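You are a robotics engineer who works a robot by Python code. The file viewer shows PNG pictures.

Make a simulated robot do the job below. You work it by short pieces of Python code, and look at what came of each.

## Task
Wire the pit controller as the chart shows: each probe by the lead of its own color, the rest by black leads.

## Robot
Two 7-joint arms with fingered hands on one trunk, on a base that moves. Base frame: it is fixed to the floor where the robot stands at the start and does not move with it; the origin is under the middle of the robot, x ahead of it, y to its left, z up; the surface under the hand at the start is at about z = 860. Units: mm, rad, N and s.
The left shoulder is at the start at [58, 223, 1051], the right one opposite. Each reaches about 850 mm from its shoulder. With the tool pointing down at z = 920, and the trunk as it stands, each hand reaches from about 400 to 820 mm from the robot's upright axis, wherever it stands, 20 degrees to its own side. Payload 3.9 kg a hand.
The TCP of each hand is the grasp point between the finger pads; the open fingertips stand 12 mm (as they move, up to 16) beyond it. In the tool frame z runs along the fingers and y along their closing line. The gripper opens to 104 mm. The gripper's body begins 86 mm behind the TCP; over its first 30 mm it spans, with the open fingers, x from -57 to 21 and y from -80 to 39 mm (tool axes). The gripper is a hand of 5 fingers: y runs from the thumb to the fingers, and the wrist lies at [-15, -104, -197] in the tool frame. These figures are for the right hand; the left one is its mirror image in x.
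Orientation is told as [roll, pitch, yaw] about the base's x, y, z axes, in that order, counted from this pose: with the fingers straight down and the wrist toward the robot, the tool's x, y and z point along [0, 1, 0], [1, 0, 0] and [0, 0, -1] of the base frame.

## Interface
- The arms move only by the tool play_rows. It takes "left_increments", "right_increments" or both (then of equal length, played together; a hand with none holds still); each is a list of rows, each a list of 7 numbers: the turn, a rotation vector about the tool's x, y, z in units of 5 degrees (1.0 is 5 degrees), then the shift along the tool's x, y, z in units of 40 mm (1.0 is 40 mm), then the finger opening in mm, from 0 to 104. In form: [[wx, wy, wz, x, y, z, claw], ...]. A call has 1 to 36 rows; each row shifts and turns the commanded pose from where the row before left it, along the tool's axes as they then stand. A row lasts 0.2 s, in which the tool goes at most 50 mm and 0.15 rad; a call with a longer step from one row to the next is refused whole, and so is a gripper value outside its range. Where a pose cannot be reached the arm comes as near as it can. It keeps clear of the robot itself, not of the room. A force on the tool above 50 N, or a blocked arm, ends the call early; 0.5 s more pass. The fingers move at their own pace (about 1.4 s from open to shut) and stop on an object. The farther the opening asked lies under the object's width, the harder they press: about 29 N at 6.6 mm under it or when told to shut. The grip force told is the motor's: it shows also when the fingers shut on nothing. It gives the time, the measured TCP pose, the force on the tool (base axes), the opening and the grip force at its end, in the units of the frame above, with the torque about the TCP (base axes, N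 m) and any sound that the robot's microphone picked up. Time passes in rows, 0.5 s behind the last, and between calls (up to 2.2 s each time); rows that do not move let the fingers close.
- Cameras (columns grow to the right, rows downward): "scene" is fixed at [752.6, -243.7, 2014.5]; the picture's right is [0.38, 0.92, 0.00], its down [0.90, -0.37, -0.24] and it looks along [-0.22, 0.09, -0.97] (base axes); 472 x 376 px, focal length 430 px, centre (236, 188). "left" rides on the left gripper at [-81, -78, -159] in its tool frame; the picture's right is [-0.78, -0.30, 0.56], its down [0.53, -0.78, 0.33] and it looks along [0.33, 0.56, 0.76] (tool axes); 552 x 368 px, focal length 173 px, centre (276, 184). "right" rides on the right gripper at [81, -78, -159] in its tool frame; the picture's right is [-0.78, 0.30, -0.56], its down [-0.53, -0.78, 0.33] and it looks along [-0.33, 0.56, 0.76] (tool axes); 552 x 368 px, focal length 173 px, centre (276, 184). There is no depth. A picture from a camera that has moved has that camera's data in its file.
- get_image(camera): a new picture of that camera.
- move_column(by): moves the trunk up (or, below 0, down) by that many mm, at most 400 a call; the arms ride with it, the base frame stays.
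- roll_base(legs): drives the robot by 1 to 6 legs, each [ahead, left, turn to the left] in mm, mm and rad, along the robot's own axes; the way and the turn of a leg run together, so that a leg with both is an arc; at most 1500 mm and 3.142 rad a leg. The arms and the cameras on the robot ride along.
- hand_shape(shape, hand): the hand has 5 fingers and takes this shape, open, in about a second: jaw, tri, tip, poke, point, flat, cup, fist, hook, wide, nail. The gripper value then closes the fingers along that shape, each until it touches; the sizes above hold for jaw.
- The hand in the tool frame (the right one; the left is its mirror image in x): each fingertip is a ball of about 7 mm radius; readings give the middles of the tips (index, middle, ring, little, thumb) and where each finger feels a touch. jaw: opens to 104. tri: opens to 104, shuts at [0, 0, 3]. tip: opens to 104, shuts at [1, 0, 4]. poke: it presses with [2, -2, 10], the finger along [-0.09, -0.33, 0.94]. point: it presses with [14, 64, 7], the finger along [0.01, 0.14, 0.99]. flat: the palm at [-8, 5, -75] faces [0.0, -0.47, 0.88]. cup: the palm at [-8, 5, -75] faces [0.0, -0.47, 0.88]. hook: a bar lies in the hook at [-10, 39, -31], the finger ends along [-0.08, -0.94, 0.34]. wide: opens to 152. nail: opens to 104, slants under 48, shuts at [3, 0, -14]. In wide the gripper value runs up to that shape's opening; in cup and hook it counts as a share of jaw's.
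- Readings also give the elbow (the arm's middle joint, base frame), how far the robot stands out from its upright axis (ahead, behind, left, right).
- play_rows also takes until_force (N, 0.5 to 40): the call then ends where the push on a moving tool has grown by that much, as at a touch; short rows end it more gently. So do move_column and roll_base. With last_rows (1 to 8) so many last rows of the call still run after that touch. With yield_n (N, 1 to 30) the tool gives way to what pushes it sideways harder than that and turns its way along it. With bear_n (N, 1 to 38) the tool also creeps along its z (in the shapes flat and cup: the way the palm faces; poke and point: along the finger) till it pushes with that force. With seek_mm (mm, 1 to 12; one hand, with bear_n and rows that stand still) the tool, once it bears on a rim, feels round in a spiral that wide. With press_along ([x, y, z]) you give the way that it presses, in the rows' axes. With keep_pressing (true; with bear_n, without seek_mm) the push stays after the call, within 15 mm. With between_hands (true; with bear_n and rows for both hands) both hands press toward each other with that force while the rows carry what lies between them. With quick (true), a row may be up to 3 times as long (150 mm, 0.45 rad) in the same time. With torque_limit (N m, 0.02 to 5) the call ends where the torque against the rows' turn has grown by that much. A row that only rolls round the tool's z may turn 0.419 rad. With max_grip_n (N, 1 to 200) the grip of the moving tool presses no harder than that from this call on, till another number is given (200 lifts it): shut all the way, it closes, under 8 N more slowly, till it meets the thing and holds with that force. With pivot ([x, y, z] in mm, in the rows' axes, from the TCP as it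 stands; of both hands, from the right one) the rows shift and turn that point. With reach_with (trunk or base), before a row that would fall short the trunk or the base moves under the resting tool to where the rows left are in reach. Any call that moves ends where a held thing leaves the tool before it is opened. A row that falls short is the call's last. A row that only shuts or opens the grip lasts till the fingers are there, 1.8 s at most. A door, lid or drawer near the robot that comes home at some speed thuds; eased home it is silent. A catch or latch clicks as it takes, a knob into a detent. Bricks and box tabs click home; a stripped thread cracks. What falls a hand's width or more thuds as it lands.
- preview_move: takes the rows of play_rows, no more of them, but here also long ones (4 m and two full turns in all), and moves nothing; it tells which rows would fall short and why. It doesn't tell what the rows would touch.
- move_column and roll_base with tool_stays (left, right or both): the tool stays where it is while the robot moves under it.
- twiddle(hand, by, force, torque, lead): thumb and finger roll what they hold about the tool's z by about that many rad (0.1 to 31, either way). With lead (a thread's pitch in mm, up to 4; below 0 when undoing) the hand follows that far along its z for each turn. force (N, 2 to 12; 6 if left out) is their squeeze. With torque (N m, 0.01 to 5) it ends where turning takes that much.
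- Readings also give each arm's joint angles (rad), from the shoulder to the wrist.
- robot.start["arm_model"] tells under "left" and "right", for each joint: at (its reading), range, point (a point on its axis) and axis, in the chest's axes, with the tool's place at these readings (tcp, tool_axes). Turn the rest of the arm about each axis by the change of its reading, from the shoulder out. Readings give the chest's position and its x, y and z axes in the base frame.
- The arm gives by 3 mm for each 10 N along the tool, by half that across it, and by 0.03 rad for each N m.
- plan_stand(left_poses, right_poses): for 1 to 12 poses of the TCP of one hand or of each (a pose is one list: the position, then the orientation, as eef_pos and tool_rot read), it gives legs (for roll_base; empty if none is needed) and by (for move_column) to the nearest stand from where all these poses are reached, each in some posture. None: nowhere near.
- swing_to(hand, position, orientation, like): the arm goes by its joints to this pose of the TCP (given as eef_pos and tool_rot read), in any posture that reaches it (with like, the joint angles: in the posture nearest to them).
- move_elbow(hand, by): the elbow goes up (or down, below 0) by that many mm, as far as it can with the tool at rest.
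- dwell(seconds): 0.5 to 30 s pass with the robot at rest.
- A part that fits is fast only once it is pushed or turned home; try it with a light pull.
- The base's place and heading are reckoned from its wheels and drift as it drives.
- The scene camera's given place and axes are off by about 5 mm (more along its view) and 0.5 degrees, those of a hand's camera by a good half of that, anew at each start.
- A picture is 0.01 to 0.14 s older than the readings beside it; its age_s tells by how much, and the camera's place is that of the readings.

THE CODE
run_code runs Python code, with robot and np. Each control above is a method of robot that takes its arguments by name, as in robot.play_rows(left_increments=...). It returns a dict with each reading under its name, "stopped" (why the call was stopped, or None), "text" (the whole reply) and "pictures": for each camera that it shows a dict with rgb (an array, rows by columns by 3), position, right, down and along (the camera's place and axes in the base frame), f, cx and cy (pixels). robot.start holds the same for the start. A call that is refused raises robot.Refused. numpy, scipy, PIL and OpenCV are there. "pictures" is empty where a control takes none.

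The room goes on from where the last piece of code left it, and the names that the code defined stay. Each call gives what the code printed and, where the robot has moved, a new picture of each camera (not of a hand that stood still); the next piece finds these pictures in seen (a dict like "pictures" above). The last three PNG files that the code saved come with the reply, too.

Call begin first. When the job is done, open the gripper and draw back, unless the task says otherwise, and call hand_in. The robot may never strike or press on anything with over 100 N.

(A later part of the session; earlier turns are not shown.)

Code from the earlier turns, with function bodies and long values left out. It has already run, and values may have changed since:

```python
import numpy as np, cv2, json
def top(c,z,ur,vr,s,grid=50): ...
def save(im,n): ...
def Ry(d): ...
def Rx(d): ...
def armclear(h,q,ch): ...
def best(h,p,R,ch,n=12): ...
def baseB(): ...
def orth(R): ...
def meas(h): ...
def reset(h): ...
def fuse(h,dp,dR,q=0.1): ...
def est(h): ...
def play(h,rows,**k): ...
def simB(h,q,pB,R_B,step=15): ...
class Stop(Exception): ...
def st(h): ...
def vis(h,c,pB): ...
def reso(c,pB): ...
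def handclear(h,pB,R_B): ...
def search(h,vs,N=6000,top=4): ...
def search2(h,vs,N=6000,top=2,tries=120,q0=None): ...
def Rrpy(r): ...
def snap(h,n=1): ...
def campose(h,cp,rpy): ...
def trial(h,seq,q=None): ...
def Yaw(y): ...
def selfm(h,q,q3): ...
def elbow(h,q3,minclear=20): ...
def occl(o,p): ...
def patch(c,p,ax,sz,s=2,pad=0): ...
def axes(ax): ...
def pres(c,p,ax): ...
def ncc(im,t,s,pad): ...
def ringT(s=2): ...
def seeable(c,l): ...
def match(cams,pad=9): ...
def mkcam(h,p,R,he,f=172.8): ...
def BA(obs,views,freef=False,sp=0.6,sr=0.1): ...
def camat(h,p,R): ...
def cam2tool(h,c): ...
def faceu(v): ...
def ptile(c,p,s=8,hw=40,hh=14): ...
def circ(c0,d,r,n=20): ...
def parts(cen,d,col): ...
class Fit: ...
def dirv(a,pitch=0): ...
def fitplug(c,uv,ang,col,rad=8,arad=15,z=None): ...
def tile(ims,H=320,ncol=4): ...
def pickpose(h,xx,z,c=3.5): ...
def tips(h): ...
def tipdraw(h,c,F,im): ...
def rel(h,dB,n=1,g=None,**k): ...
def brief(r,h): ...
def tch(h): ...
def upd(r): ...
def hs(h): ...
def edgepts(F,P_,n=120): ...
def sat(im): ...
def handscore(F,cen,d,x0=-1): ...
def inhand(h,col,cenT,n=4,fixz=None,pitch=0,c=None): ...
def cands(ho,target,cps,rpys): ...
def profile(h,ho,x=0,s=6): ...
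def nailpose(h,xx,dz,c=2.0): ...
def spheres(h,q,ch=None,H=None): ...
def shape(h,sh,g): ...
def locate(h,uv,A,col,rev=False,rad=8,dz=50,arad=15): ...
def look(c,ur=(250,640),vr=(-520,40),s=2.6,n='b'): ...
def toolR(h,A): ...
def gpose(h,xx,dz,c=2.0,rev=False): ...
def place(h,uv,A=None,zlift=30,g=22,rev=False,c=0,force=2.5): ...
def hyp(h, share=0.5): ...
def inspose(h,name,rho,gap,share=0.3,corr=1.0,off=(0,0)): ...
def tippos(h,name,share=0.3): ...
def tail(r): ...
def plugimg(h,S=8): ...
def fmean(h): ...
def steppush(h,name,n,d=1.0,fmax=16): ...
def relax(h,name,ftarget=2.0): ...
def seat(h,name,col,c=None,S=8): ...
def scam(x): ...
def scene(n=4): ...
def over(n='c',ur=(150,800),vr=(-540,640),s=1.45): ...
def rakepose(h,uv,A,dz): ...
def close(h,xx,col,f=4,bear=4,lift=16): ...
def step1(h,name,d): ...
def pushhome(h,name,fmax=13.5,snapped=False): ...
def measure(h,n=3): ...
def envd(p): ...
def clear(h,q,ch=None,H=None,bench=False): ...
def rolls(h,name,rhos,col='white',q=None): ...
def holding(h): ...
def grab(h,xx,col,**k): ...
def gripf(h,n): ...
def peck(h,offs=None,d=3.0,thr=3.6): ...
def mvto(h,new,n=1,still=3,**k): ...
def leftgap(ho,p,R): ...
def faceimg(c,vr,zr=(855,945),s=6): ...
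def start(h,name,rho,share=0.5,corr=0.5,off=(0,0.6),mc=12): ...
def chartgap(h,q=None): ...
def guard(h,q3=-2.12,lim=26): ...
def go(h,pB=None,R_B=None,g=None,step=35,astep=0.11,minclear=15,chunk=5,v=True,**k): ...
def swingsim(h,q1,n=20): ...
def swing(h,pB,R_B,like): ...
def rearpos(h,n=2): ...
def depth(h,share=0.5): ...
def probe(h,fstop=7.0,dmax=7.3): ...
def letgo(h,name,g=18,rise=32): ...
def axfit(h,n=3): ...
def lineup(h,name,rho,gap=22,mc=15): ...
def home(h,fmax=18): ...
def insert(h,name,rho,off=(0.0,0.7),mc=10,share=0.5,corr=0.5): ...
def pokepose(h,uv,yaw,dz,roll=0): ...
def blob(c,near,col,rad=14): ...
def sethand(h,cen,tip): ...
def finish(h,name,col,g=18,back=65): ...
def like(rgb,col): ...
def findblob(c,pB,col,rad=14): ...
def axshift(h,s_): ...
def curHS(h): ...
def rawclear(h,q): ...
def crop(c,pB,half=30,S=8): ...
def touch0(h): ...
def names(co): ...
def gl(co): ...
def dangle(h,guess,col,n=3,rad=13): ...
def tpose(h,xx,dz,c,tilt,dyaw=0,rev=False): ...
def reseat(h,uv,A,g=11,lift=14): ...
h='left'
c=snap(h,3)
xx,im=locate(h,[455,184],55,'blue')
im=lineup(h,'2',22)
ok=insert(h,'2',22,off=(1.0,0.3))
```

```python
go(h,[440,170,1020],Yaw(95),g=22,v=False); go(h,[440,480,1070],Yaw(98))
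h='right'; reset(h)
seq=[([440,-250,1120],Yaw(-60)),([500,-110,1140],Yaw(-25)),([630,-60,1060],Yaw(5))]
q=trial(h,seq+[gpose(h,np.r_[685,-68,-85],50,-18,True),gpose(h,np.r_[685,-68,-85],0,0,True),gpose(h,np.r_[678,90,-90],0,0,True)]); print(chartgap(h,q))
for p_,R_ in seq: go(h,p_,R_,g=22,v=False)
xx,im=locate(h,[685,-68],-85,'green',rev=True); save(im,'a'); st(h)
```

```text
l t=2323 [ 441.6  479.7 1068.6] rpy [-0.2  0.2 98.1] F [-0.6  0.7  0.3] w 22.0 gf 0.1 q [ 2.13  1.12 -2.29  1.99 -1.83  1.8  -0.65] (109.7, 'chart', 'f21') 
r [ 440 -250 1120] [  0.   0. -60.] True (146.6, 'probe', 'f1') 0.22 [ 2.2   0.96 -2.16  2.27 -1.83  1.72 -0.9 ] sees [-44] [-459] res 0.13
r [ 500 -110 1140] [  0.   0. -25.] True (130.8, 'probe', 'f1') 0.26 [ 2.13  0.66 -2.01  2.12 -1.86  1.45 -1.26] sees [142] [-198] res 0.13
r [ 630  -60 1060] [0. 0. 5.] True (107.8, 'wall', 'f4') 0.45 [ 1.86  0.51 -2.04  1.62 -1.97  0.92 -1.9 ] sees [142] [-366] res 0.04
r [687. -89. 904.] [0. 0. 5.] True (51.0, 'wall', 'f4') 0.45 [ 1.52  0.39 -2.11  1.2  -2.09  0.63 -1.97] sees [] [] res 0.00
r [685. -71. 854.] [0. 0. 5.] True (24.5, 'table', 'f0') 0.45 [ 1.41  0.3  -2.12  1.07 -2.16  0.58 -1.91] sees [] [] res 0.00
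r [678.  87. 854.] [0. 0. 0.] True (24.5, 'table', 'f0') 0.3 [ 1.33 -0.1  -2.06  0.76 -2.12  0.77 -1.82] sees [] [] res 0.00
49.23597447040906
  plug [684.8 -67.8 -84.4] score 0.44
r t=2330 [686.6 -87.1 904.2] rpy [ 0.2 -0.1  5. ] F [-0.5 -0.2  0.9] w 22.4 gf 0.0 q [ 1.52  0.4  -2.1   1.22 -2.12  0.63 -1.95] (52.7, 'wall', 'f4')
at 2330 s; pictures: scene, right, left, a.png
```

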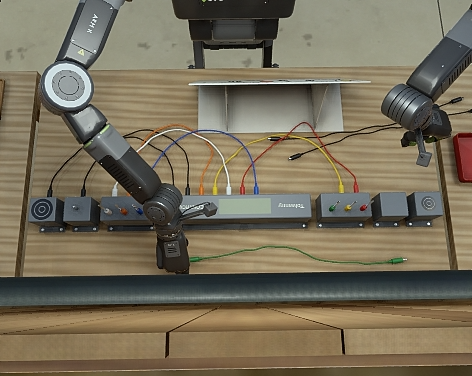

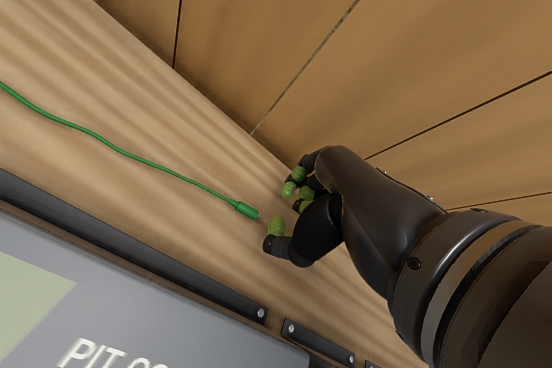

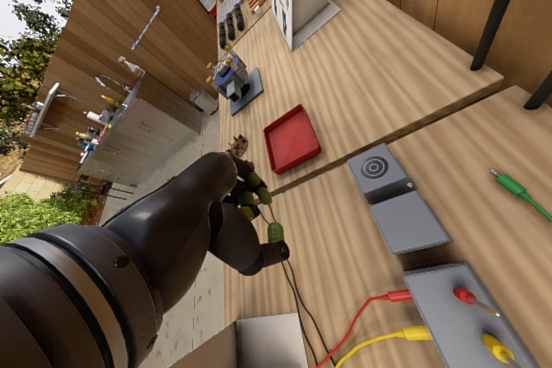

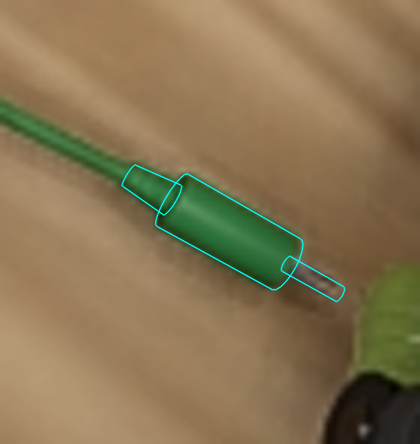

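```python
grab(h,xx,'green',c=0,rev=True,mc=7)
go(h,*gpose(h,np.r_[684,10,-88],10,0,True),step=10); over('b')
go(h,*gpose(h,np.r_[682,85,-88],10,0,True),step=10); hs(h); over('c')
```

```text
r t=2334 [685.7 -71.4 853.2] rpy [0.2 0.  5.6] F [0.3 1.3 0.7] w 21.8 gf 0.0 q [ 1.41  0.32 -2.11  1.09 -2.18  0.57 -1.92] (26.4, 'table', 'f0') stopped in row 6 (right hand): the force on the tool changed by as much as was asked; the commanded pose now lies on the row's line, as far along as the tool got
    tips [[2.6, 17.2, -13.6], [3.8, -19.3, -14.6]] touch [[6.7, 13.9, -6.2], None, None, None, None] mean None {}
    tips [[3.7, 9.9, -13.6], [2.8, -13.0, -16.0]] touch [[4.1, 7.2, -12.5], None, None, None, [3.2, -7.2, -16.0]] mean [-0.3 -0.2  1.5] {}
r t=2338 [685.  -71.7 862.5] rpy [0.2 0.1 5.6] F [-0.3  0.2  0.2] w 8.1 gf 5.4 q [ 1.43  0.33 -2.1   1.12 -2.17  0.59 -1.92] (35.4, 'table', 'f0') 
    tips [[3.3, 9.5, -13.9], [2.8, -13.0, -16.0]] touch [[2.8, 4.9, -13.8], None, None, None, [3.0, -6.4, -14.8]] mean None {}
r t=2340 [684.5   6.7 863.9] rpy [-0.   0.   2.1] F [-0.1  0.1  0.2] w 8.1 gf 5.1 q [ 1.4   0.15 -2.06  1.02 -2.19  0.72 -1.81] (36.6, 'table', 'f0') 
r t=2343 [682.6  81.9 864.2] rpy [-0.1  0.   1.9] F [-0.1 -0.  -0.3] w 8.1 gf 4.6 q [ 1.33 -0.05 -2.    0.82 -2.16  0.79 -1.85] (36.2, 'dev', 'f20') 
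    tips [[3.3, 9.5, -13.9], [2.8, -13.0, -16.0]] touch [[2.9, 5.6, -15.0], None, None, None, [2.1, -7.1, -14.8]] mean None {}
at 2343 s; pictures: scene, right, b.png, c.png
```

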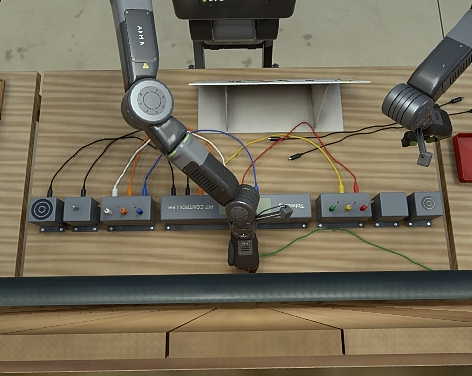

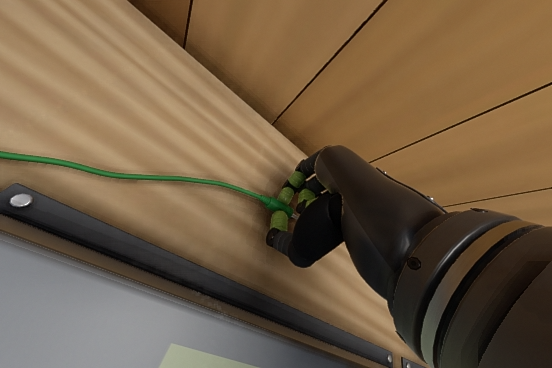

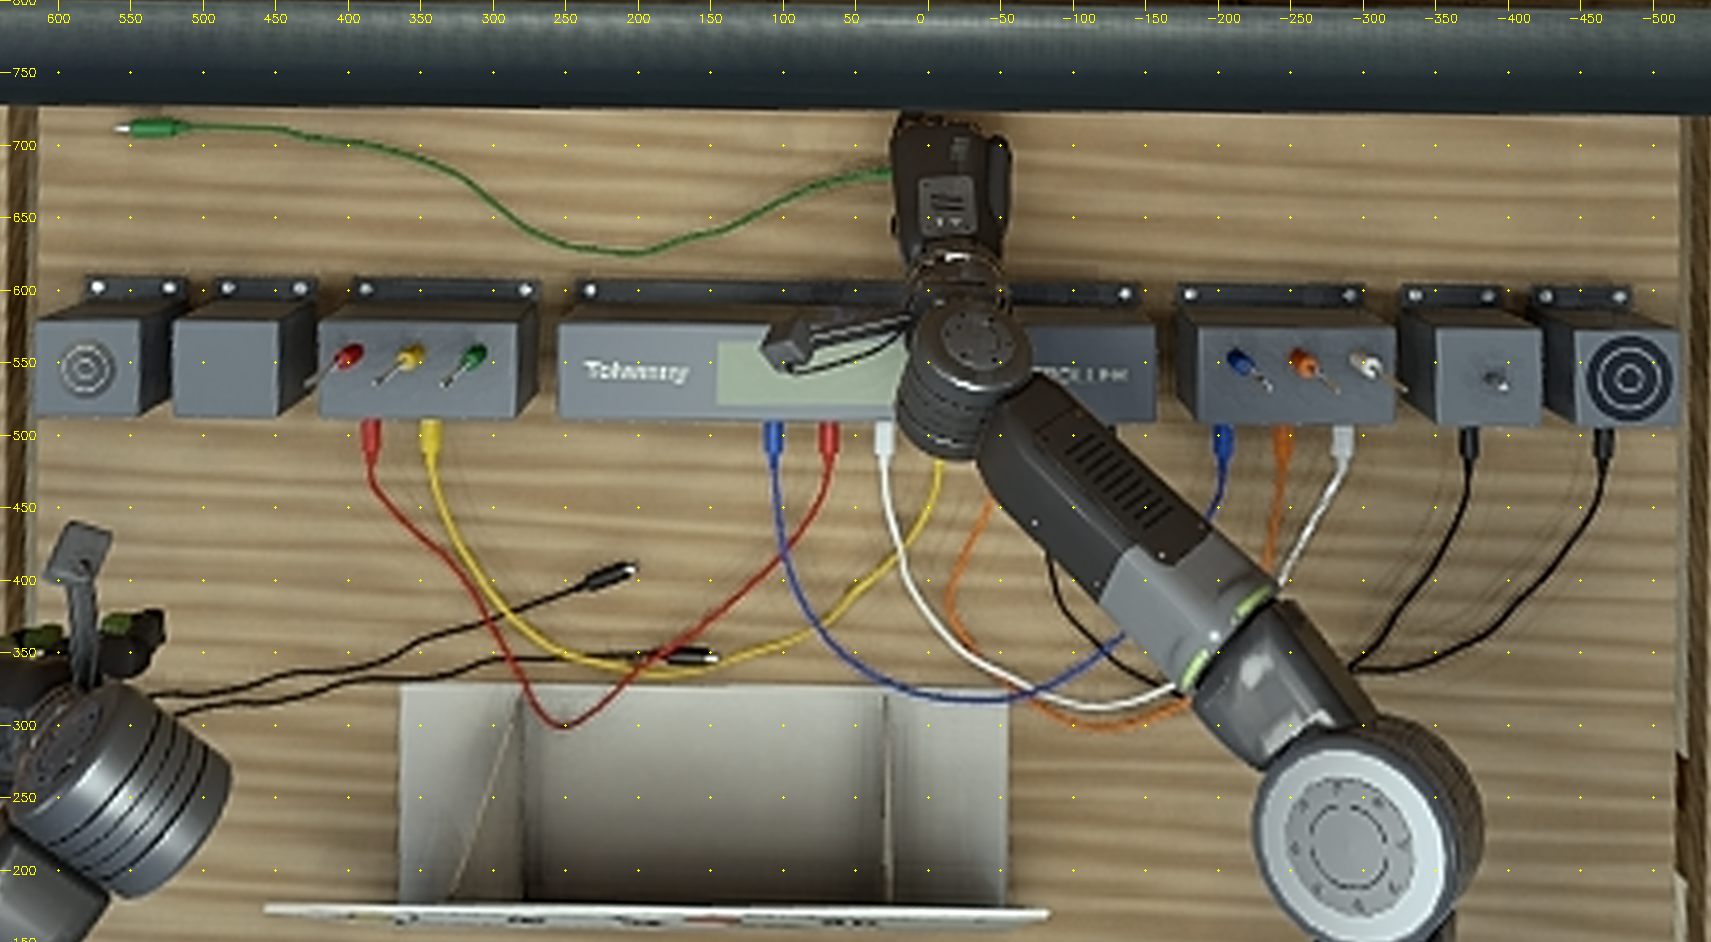

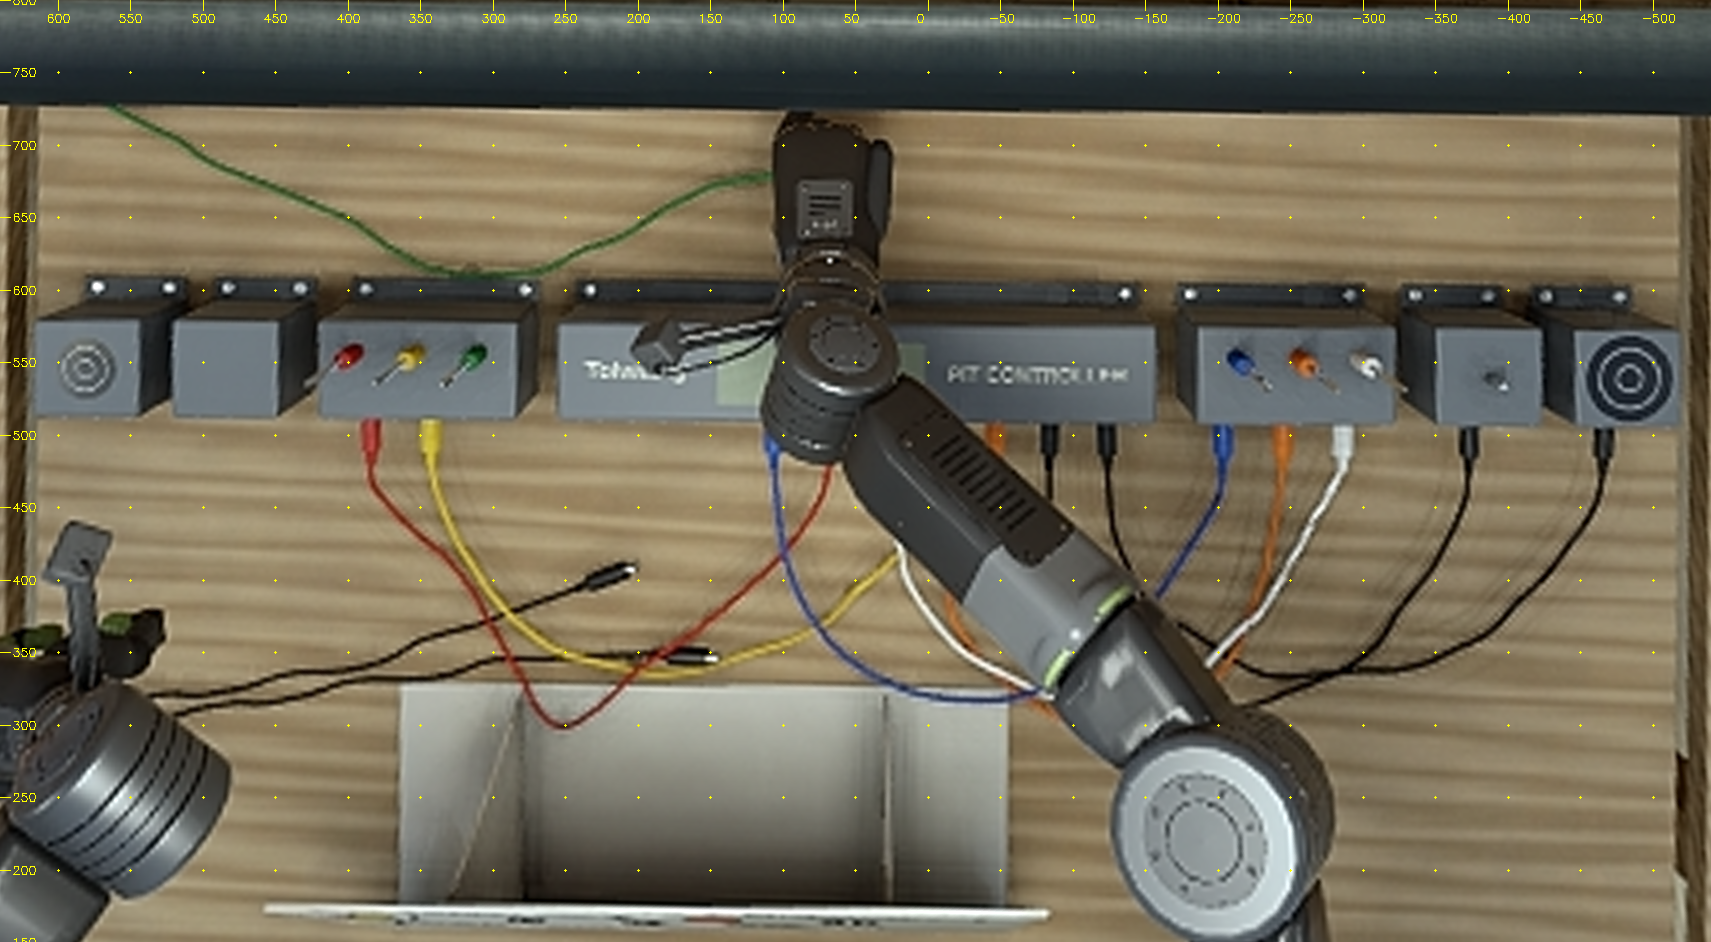

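```python
place(h,[682,76],-90,rev=True,zlift=45)
c=snap(h,3); save(top(c,866,(600,790),(-20,280),4.5,grid=20),'a')
go(h,[650,40,1040],Yaw(0),v=False); go(h,[500,-110,1140],Yaw(-25),v=False); go(h,[420,-280,1110],Yaw(-65),v=False); go(h,[380,-350,1060],Yaw(-85))
reset('left'); c=snap('left',3); save(top(c,866,(560,800),(380,700),3.5,grid=20),'b')
```

```text
r t=2345 [682.3  73.3 854. ] rpy [-0.2  0.2  0.2] F [ 0.3  0.2 -0.7] w 6.8 gf 5.1 q [ 1.28 -0.02 -1.88  0.82 -2.27  0.83 -1.87] (26.7, 'table', 'f0') stopped in row 5 (right hand): the force on the tool changed by as much as was asked; the commanded pose now lies on the row's line, as far along as the tool got
    tips [[2.3, 19.5, -13.0], [1.6, -19.1, -15.6]] touch None mean None {}
r t=2357 [ 380.  -349.9 1060.2] rpy [ -0.2  -0.  -85.1] F [0.1 0.3 1. ] w 22.6 gf 0.0 q [ 1.78  1.32 -1.88  2.31 -2.02  1.96 -0.74] (177.6, 'chart', 'wrist')
at 2357 s; pictures: scene, right, a.png, b.png
```

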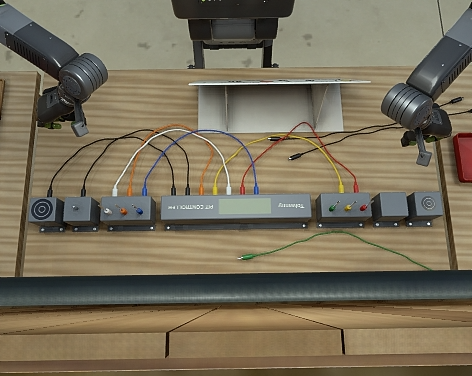

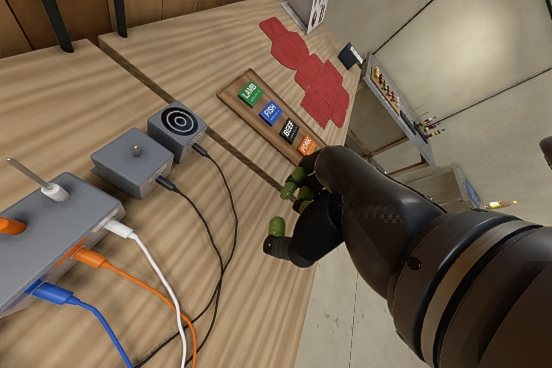

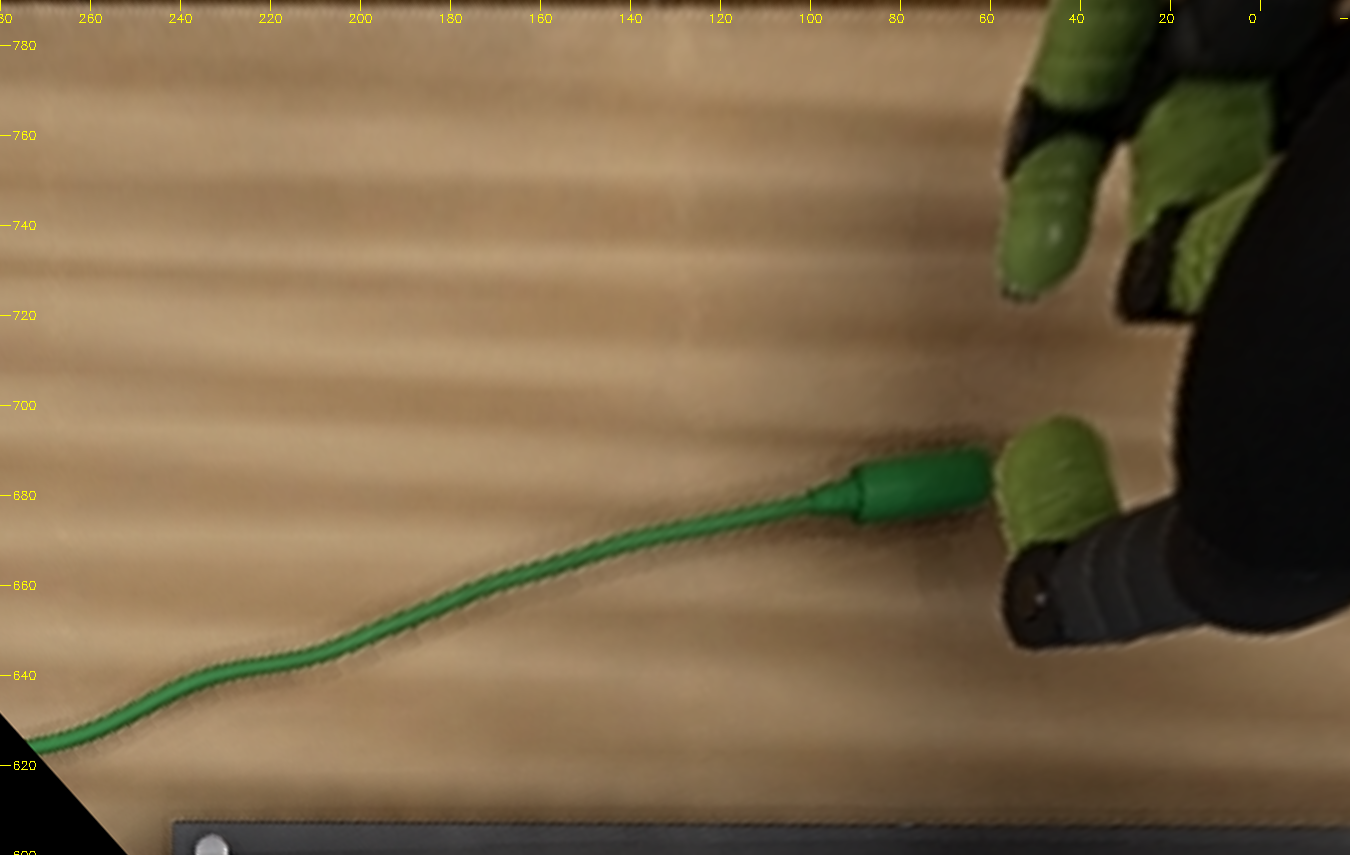

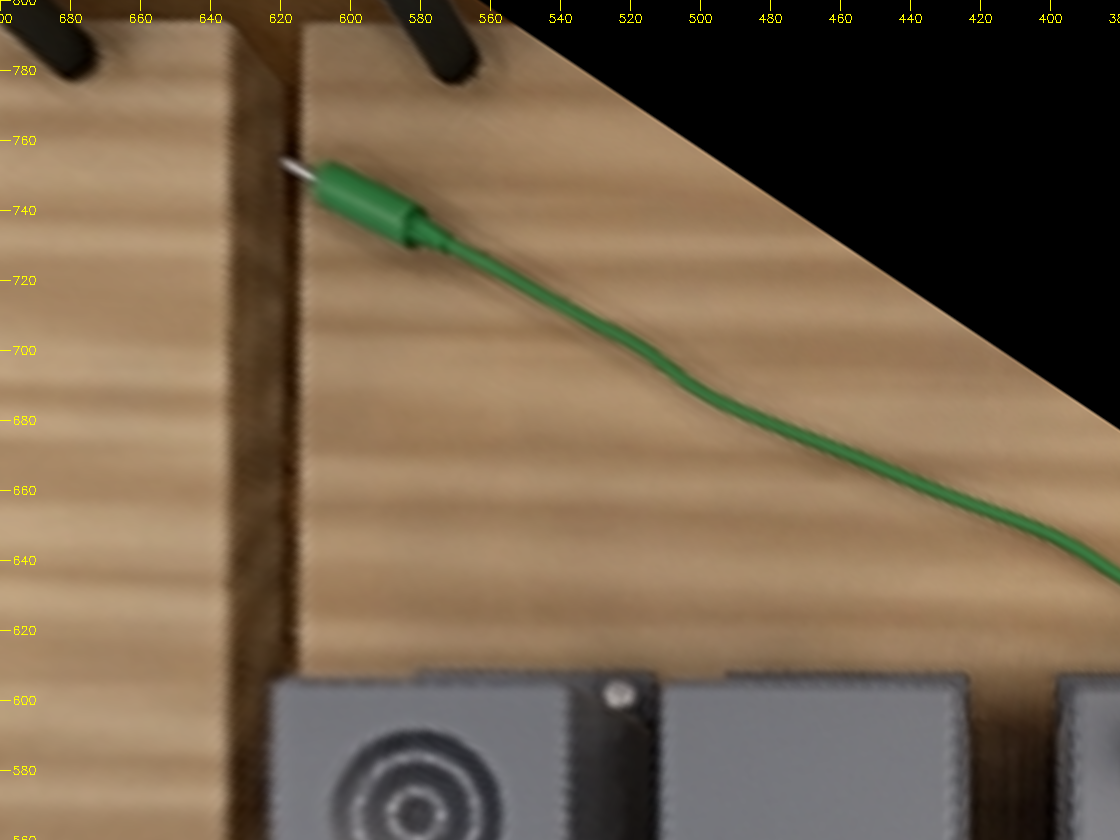

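```python
h='left'; reset(h)
seq=[([470,210,1090],Yaw(60)),([630,110,1060],Yaw(12))]
lift=[([700,70,1000],Ry(-5)@Yaw(5)),([705,115,1150],Ry(-22)@Yaw(5)),([702,220,1280],Ry(-36)@Yaw(5)),([700,360,1365],Ry(-44)@Yaw(5)),([695,420,1410],Ry(-46)@Yaw(8)),([680,430,1500],Ry(-48)@Yaw(8)),([470,470,1500],Ry(-25)@Yaw(12))]
q=trial(h,seq+[gpose(h,np.r_[682,74,-83],50,18),gpose(h,np.r_[682,74,-83],0,3)]); print(chartgap(h,q)); trial(h,lift,q)
for p_,R_ in seq: go(h,p_,R_,g=22,v=False)
xx,im=locate(h,[682,74],-83,'green'); save(im,'a'); st(h); print(chartgap(h))
```

```text
l [ 470  210 1090] [ 0.  0. 60.] True (85.8, 'chart', 'f13') 0.21 [ 2.    0.46 -2.03  2.05 -1.7   1.71 -0.59] sees [374] [-8] res 0.07
l [ 630  110 1060] [ 0.  0. 12.] True (106.5, 'wall', 'f4') 0.34 [ 1.84  0.29 -2.03  1.53 -1.97  1.15 -1.54] sees [553] [-82] res 0.16
l [679.  95. 904.] [0. 0. 7.] True (48.9, 'dev', 'f16') 0.45 [ 1.5   0.12 -2.12  1.09 -2.12  0.86 -1.63] sees [] [] res 0.00
l [681.  80. 854.] [0. 0. 7.] True (24.5, 'table', 'f0') 0.43 [ 1.38  0.03 -2.14  0.91 -2.14  0.79 -1.64] sees [] [] res 0.00
31.874002789821745
l [ 700   70 1000] [-0. -5.  5.] True (41.3, 'wall', 'f2') 0.44 [ 1.66  0.12 -2.07  1.16 -2.08  0.93 -1.67] sees [] [] res 0.00
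l [ 705  115 1150] [ -2. -22.   5.] True (42.4, 'wall', 'f2') 0.49 [ 1.93  0.32 -2.06  1.52 -2.31  1.02 -1.46] sees [] [] res 0.00
l [ 702  220 1280] [ -4. -36.   6.] True (52.7, 'wall', 'f2') 0.4 [ 2.15  0.64 -2.07  1.73 -2.46  0.97 -1.51] sees [] [] res 0.00
l [ 700  360 1365] [ -5. -44.   7.] True (68.1, 'wall', 'f2') 0.39 [ 2.31  0.95 -2.11  1.68 -2.43  0.72 -1.77] sees [] [] res 0.00
l [ 695  420 1410] [ -8. -45.  11.] True (77.7, 'wall', 'f1') 0.43 [ 2.4   1.01 -2.13  1.58 -2.27  0.65 -1.94] sees [] [] res 0.00
l [ 680  430 1500] [ -9. -47.  12.] True (86.3, 'wall', 'f1') 0.43 [ 2.54  0.95 -2.12  1.44 -2.    0.67 -2.19] sees [] [] res 0.00
l [ 470  470 1500] [ -6. -24.  13.] True (120.3, 'wall', 'f1') 0.0 [ 2.97  1.18 -2.06  1.66 -1.58  1.43 -2.51] sees [553] [179] res 0.14
  plug [681.1  77.4 -81.2] score 0.42
l t=2366 [677.2  95.3 904.7] rpy [-0.1  0.2  7.2] F [0.  0.  0.1] w 22.0 gf 0.0 q [ 1.49  0.16 -2.07  1.14 -2.16  0.89 -1.62] (46.9, 'dev', 'f15') 
60.633053411998546
at 2366 s; pictures: scene, left, a.png
```

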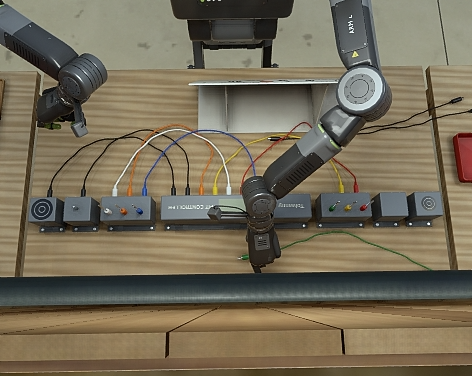

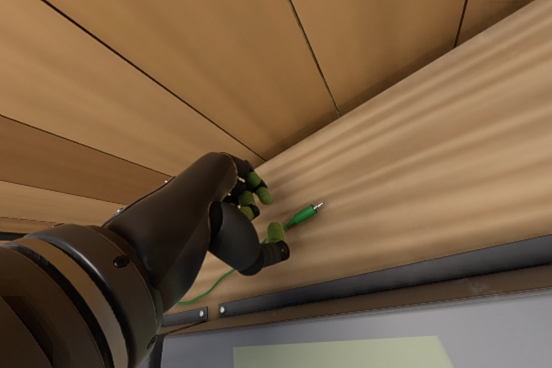

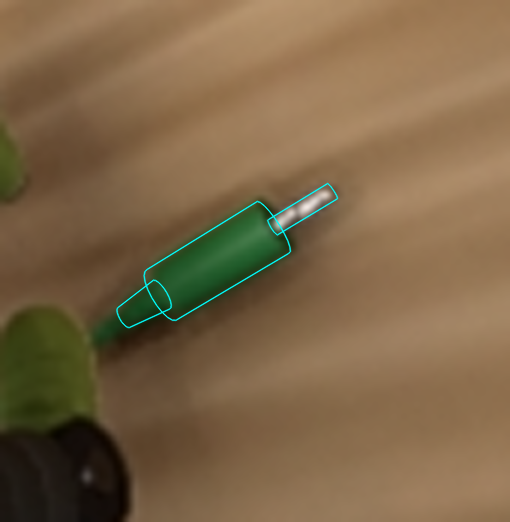

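```python
grab(h,xx,'green',c=3,mc=7); gripf(h,12); hs(h)
for p_,R_ in lift[:3]: go(h,p_,R_,step=20)
hs(h); over('c')
```

```text
l t=2369 [681.4  82.4 853.9] rpy [0.3 0.1 8.7] F [0.4 0.6 0.6] w 22.0 gf 0.0 q [ 1.37  0.06 -2.09  0.94 -2.19  0.84 -1.61] (25.6, 'table', 'f0') stopped in row 6 (left hand): the force on the tool changed by as much as was asked; the commanded pose now lies on the row's line, as far along as the tool got
    tips [[-3.4, 17.6, -14.3], [-2.8, -18.8, -15.0]] touch None mean None {}
    tips [[-4.8, 10.0, -14.2], [-3.1, -13.6, -16.0]] touch [[-4.7, 8.3, -12.2], None, None, None, [-2.4, -6.9, -16.2]] mean [0.2 0.5 1.5] {}
l t=2373 [680.9  82.8 864.9] rpy [ 0.1 -0.   8.7] F [ 0.4 -0.2 -0.9] w 7.5 gf 4.6 q [ 1.4   0.07 -2.08  0.98 -2.19  0.85 -1.61] (32.3, 'dev', 'f20') 
    tips [[-4.8, 10.0, -14.2], [-3.1, -13.6, -16.0]] touch [[-3.5, 5.4, -13.8], None, None, None, [-3.0, -7.2, -16.4]] mean None {}
    tips [[-3.5, 8.7, -14.0], [-3.1, -13.6, -16.0]] touch [[-3.3, 4.6, -13.9], None, None, None, [-3.2, -7.1, -15.0]] mean [ 0.  -0.7 -0.1] {}
l t=2377 [ 700.4   69.2 1000.1] rpy [-0.4 -4.9  5.2] F [-0.2 -1.4 -0.8] w 5.9 gf 11.8 q [ 1.64  0.14 -2.01  1.18 -2.12  0.96 -1.68] (43.0, 'wall', 'f2') 
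l t=2380 [ 705.5  115.1 1149.7] rpy [ -2.1 -22.    5.4] F [ 0.6  1.1 -0.5] w 5.9 gf 12.0 q [ 1.89  0.36 -1.99  1.54 -2.35  1.06 -1.5 ] (52.5, 'wall', 'f2') 
l t=2383 [ 702.6  220.  1280.3] rpy [ -3.5 -35.9   6.1] F [-0.6  0.1 -1.2] w 5.9 gf 12.0 q [ 2.1   0.67 -1.99  1.74 -2.47  1.   -1.56] (67.1, 'wall', 'f2') 
    tips [[-3.5, 8.7, -14.0], [-3.1, -13.6, -16.0]] touch [[-4.4, 4.5, -13.3], None, None, None, [-3.6, -6.9, -14.6]] mean None {}
at 2383 s; pictures: scene, left, c.png
```

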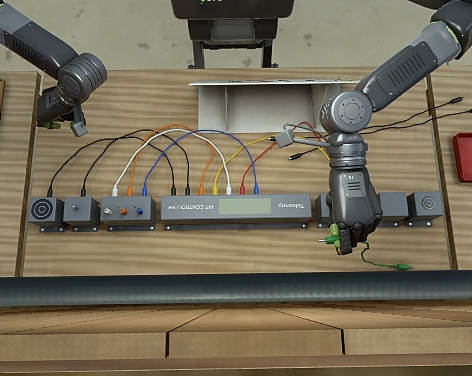

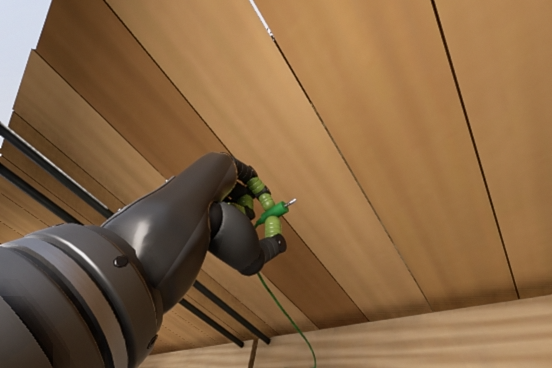

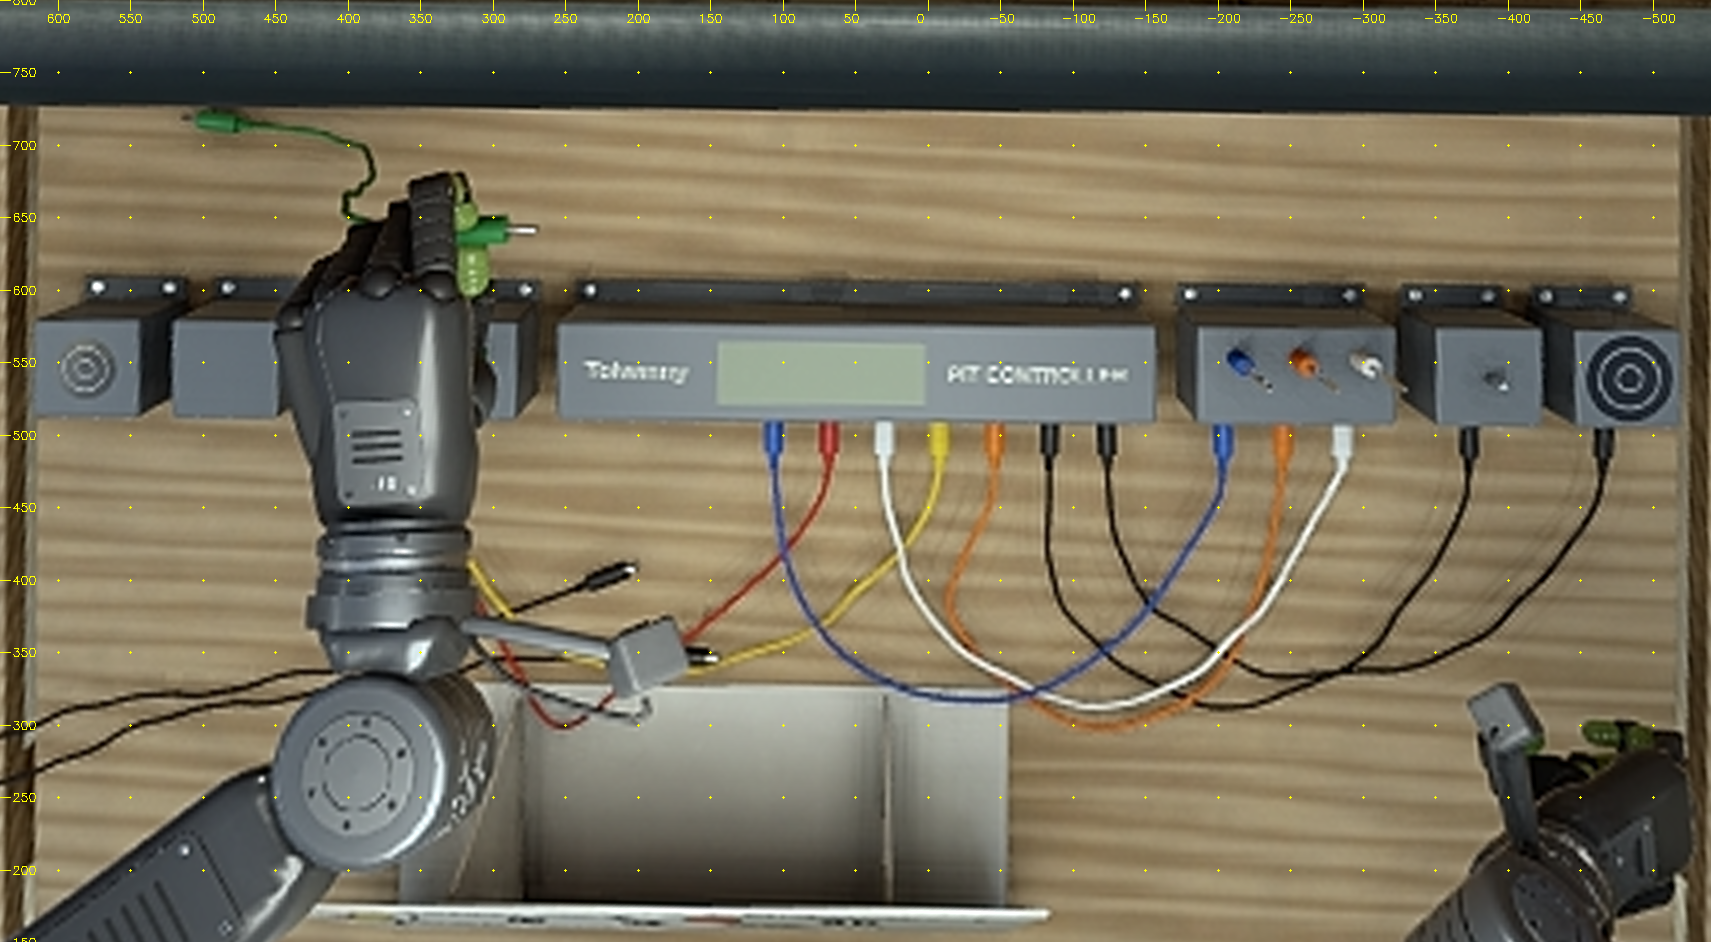

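```python
go(h,[702,360,1345],Ry(-42)@Yaw(5),step=16,v=False); go(h,[700,410,1400],Ry(-46)@Yaw(8),step=12,v=False); go(h,[685,435,1500],Ry(-48)@Yaw(8),step=14)
q=trial(h,[([580,450,1500],Ry(-38)@Yaw(10)),([468,470,1490],Ry(-27)@Yaw(12)),([462,470,1385],Ry(-25)@Yaw(12))])
go(h,[580,450,1500],Ry(-38)@Yaw(10),step=14,chunk=20)
```

```text
l t=2391 [ 685.   435.7 1499.7] rpy [ -8.9 -47.3  11.9] F [0.8 0.5 0.2] w 5.8 gf 11.6 q [ 2.46  0.97 -2.    1.42 -2.    0.7  -2.26] (95.4, 'wall', 'f1') 
l [ 580  450 1500] [ -8. -37.  13.] True (114.9, 'wall', 'f1') 0.29 [ 2.68  1.12 -1.98  1.62 -1.81  1.06 -2.4 ] sees [] [] res 0.00
l [ 468  470 1490] [ -6. -26.  13.] True (211.0, 'wall', 'f2') 0.08 [ 2.88  1.24 -1.94  1.73 -1.65  1.45 -2.49] sees [553] [179] res 0.15
l [ 462  470 1385] [ -6. -24.  13.] True (216.7, 'chart', 'upper') 0.09 [ 2.84  1.48 -2.    2.02 -1.77  1.42 -2.4 ] sees [553] [179] res 0.19
l t=2394 [ 581.3  449.6 1500.1] rpy [ -7.5 -37.3  12.6] F [-0.   0.1 -0.6] w 6.0 gf 12.3 q [ 2.64  1.12 -1.93  1.61 -1.82  1.08 -2.4 ] (191.0, 'wall', 'f2')
at 2394 s; pictures: scene, left
```

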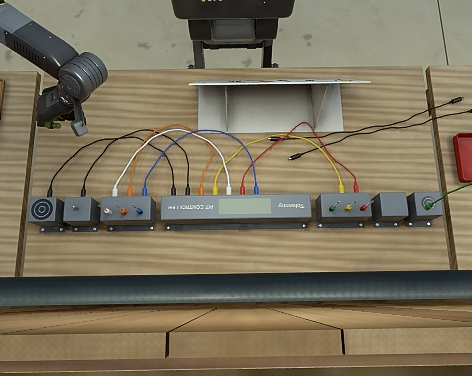

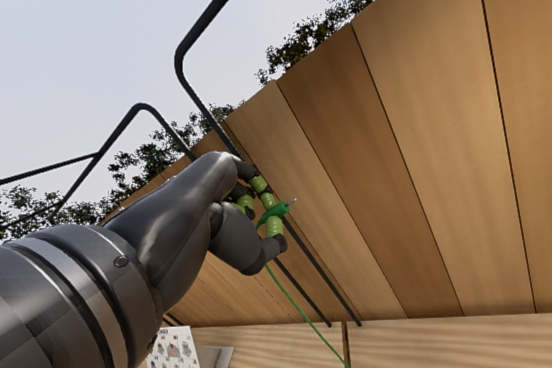

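```python
go(h,[465,490,1490],Ry(-27)@Yaw(12),step=14,chunk=20)
go(h,[462,495,1435],Ry(-27)@Yaw(12),step=12); upd(robot.dwell(seconds=3)); hs(h)
m=dangle(h,[440,560,940],'green',n=5,rad=13); print(m)
```

```text
l t=2399 [ 465.3  491.  1489.5] rpy [ -6.  -26.4  13.3] F [ 0.4 -0.2 -0.7] w 6.0 gf 11.7 q [ 2.65  1.29 -1.63  1.69 -1.71  1.53 -2.57] (217.5, 'chart', 'upper') 
l t=2401 [ 461.7  494.5 1436.2] rpy [ -6.  -26.4  13.3] F [ 0.7  0.2 -0.5] w 6.0 gf 12.4 q [ 2.58  1.43 -1.63  1.86 -1.74  1.48 -2.52] (217.2, 'chart', 'upper') 
    tips [[-4.8, 9.2, -13.7], [-4.2, -13.0, -15.2]] touch [[-4.0, 3.9, -14.3], None, None, None, [-4.4, -7.7, -14.6]] mean [-0.1 -0.1 -0.2] {}
   [446. 544. 935.] [0.2 0.2]
   [446. 544. 935.] [0.2 0.2]
   [446. 544. 935.] [0.2 0.2]
   [446. 544. 935.] [0.2 0.2]
   [446. 544. 935.] [0.2 0.2]
[445.66 544.11 934.92]
at 2404 s; pictures: scene, left, a.png
```

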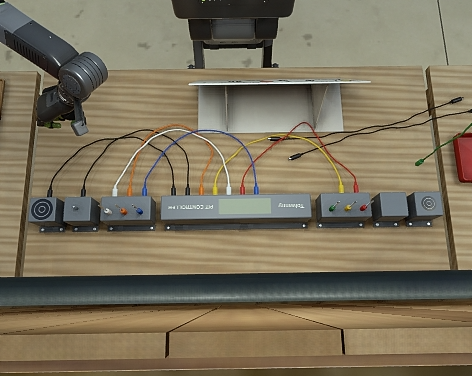

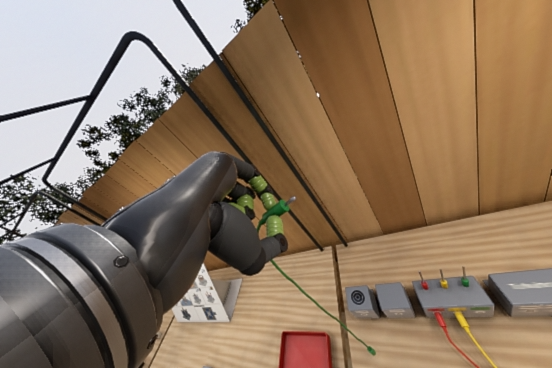

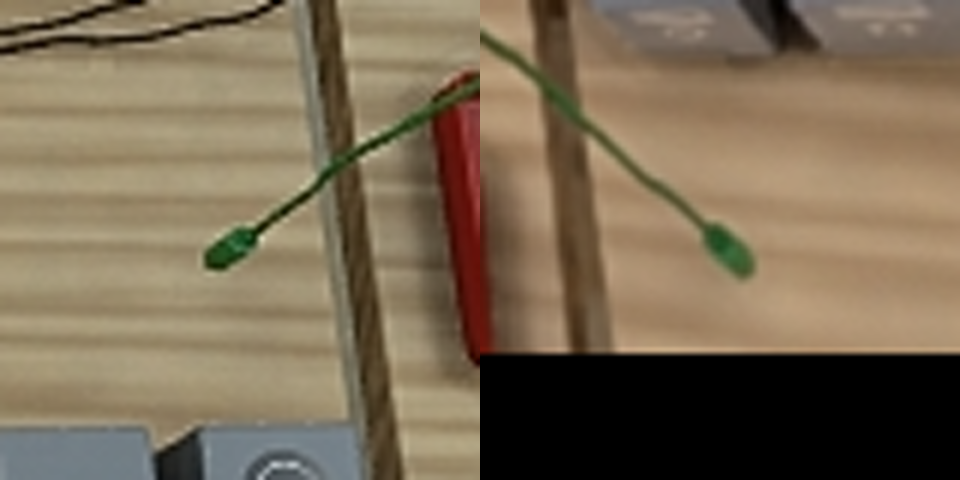

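```python
pa,Ra=est(h); Rh=Rx(8)@Ra
seq=[(pa+[-4,12,-8],Rh),(pa+[-4,12,-50],Rh),(pa+[-4,-58,-82],Rh),([457,315,1280],Ry(-12)@Yaw(20))]
q=trial(h,seq)
if q[1]<1.5:
    go(h,*seq[0],step=6,v=False); go(h,*seq[1],step=8)
    c=scene(1); im0=crop(c,[440,540,875],36,6)
    go(h,*seq[2],step=14,v=False)
    c=scene(1); im1=crop(c,[440,540,875],36,6)
    go(h,*seq[3],step=20)
    c=scene(1); im2=crop(c,[440,540,875],36,6)
    save(np.hstack([im0,im1,im2]),'a'); over('c'); hs(h)
```

```text
l [ 458.  507. 1428.] [  3. -28.   9.] True (217.0, 'chart', 'upper') 0.38 [ 2.58  1.45 -1.64  1.91 -1.82  1.49 -2.61] sees [553] [291] res 0.20
l [ 458.  507. 1386.] [  3. -28.   9.] True (216.4, 'chart', 'upper') 0.4 [ 2.54  1.55 -1.68  2.02 -1.86  1.43 -2.58] sees [553] [291] res 0.22
l [ 458.  437. 1354.] [  3. -28.   9.] True (215.6, 'chart', 'upper') 0.28 [ 2.5   1.49 -1.72  2.23 -1.93  1.45 -2.31] sees [553] [216] res 0.24
l [ 457  315 1280] [ -4. -11.  20.] True (182.7, 'chart', 'f14') 0.21 [ 2.38  1.12 -1.78  2.29 -1.81  1.6  -1.67] sees [553] [-8] res 0.16
l t=2407 [ 457.6  506.3 1385.7] rpy [  2.8 -28.    9.1] F [ 0.   0.4 -0.2] w 6.0 gf 12.4 q [ 2.51  1.55 -1.65  2.02 -1.86  1.43 -2.59] (216.5, 'chart', 'upper') 
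l t=2412 [ 457.6  314.8 1279.9] rpy [ -4.2 -11.2  20.4] F [-0.3 -0.4 -0.4] w 5.9 gf 12.4 q [ 2.4   1.13 -1.79  2.29 -1.79  1.6  -1.68] (183.8, 'chart', 'f14') 
    tips [[-4.8, 9.2, -13.7], [-4.2, -13.0, -15.2]] touch [[-4.5, 3.5, -13.5], None, None, None, [-3.8, -6.9, -15.8]] mean None {}
at 2412 s; pictures: scene, left, a.png, c.png
```

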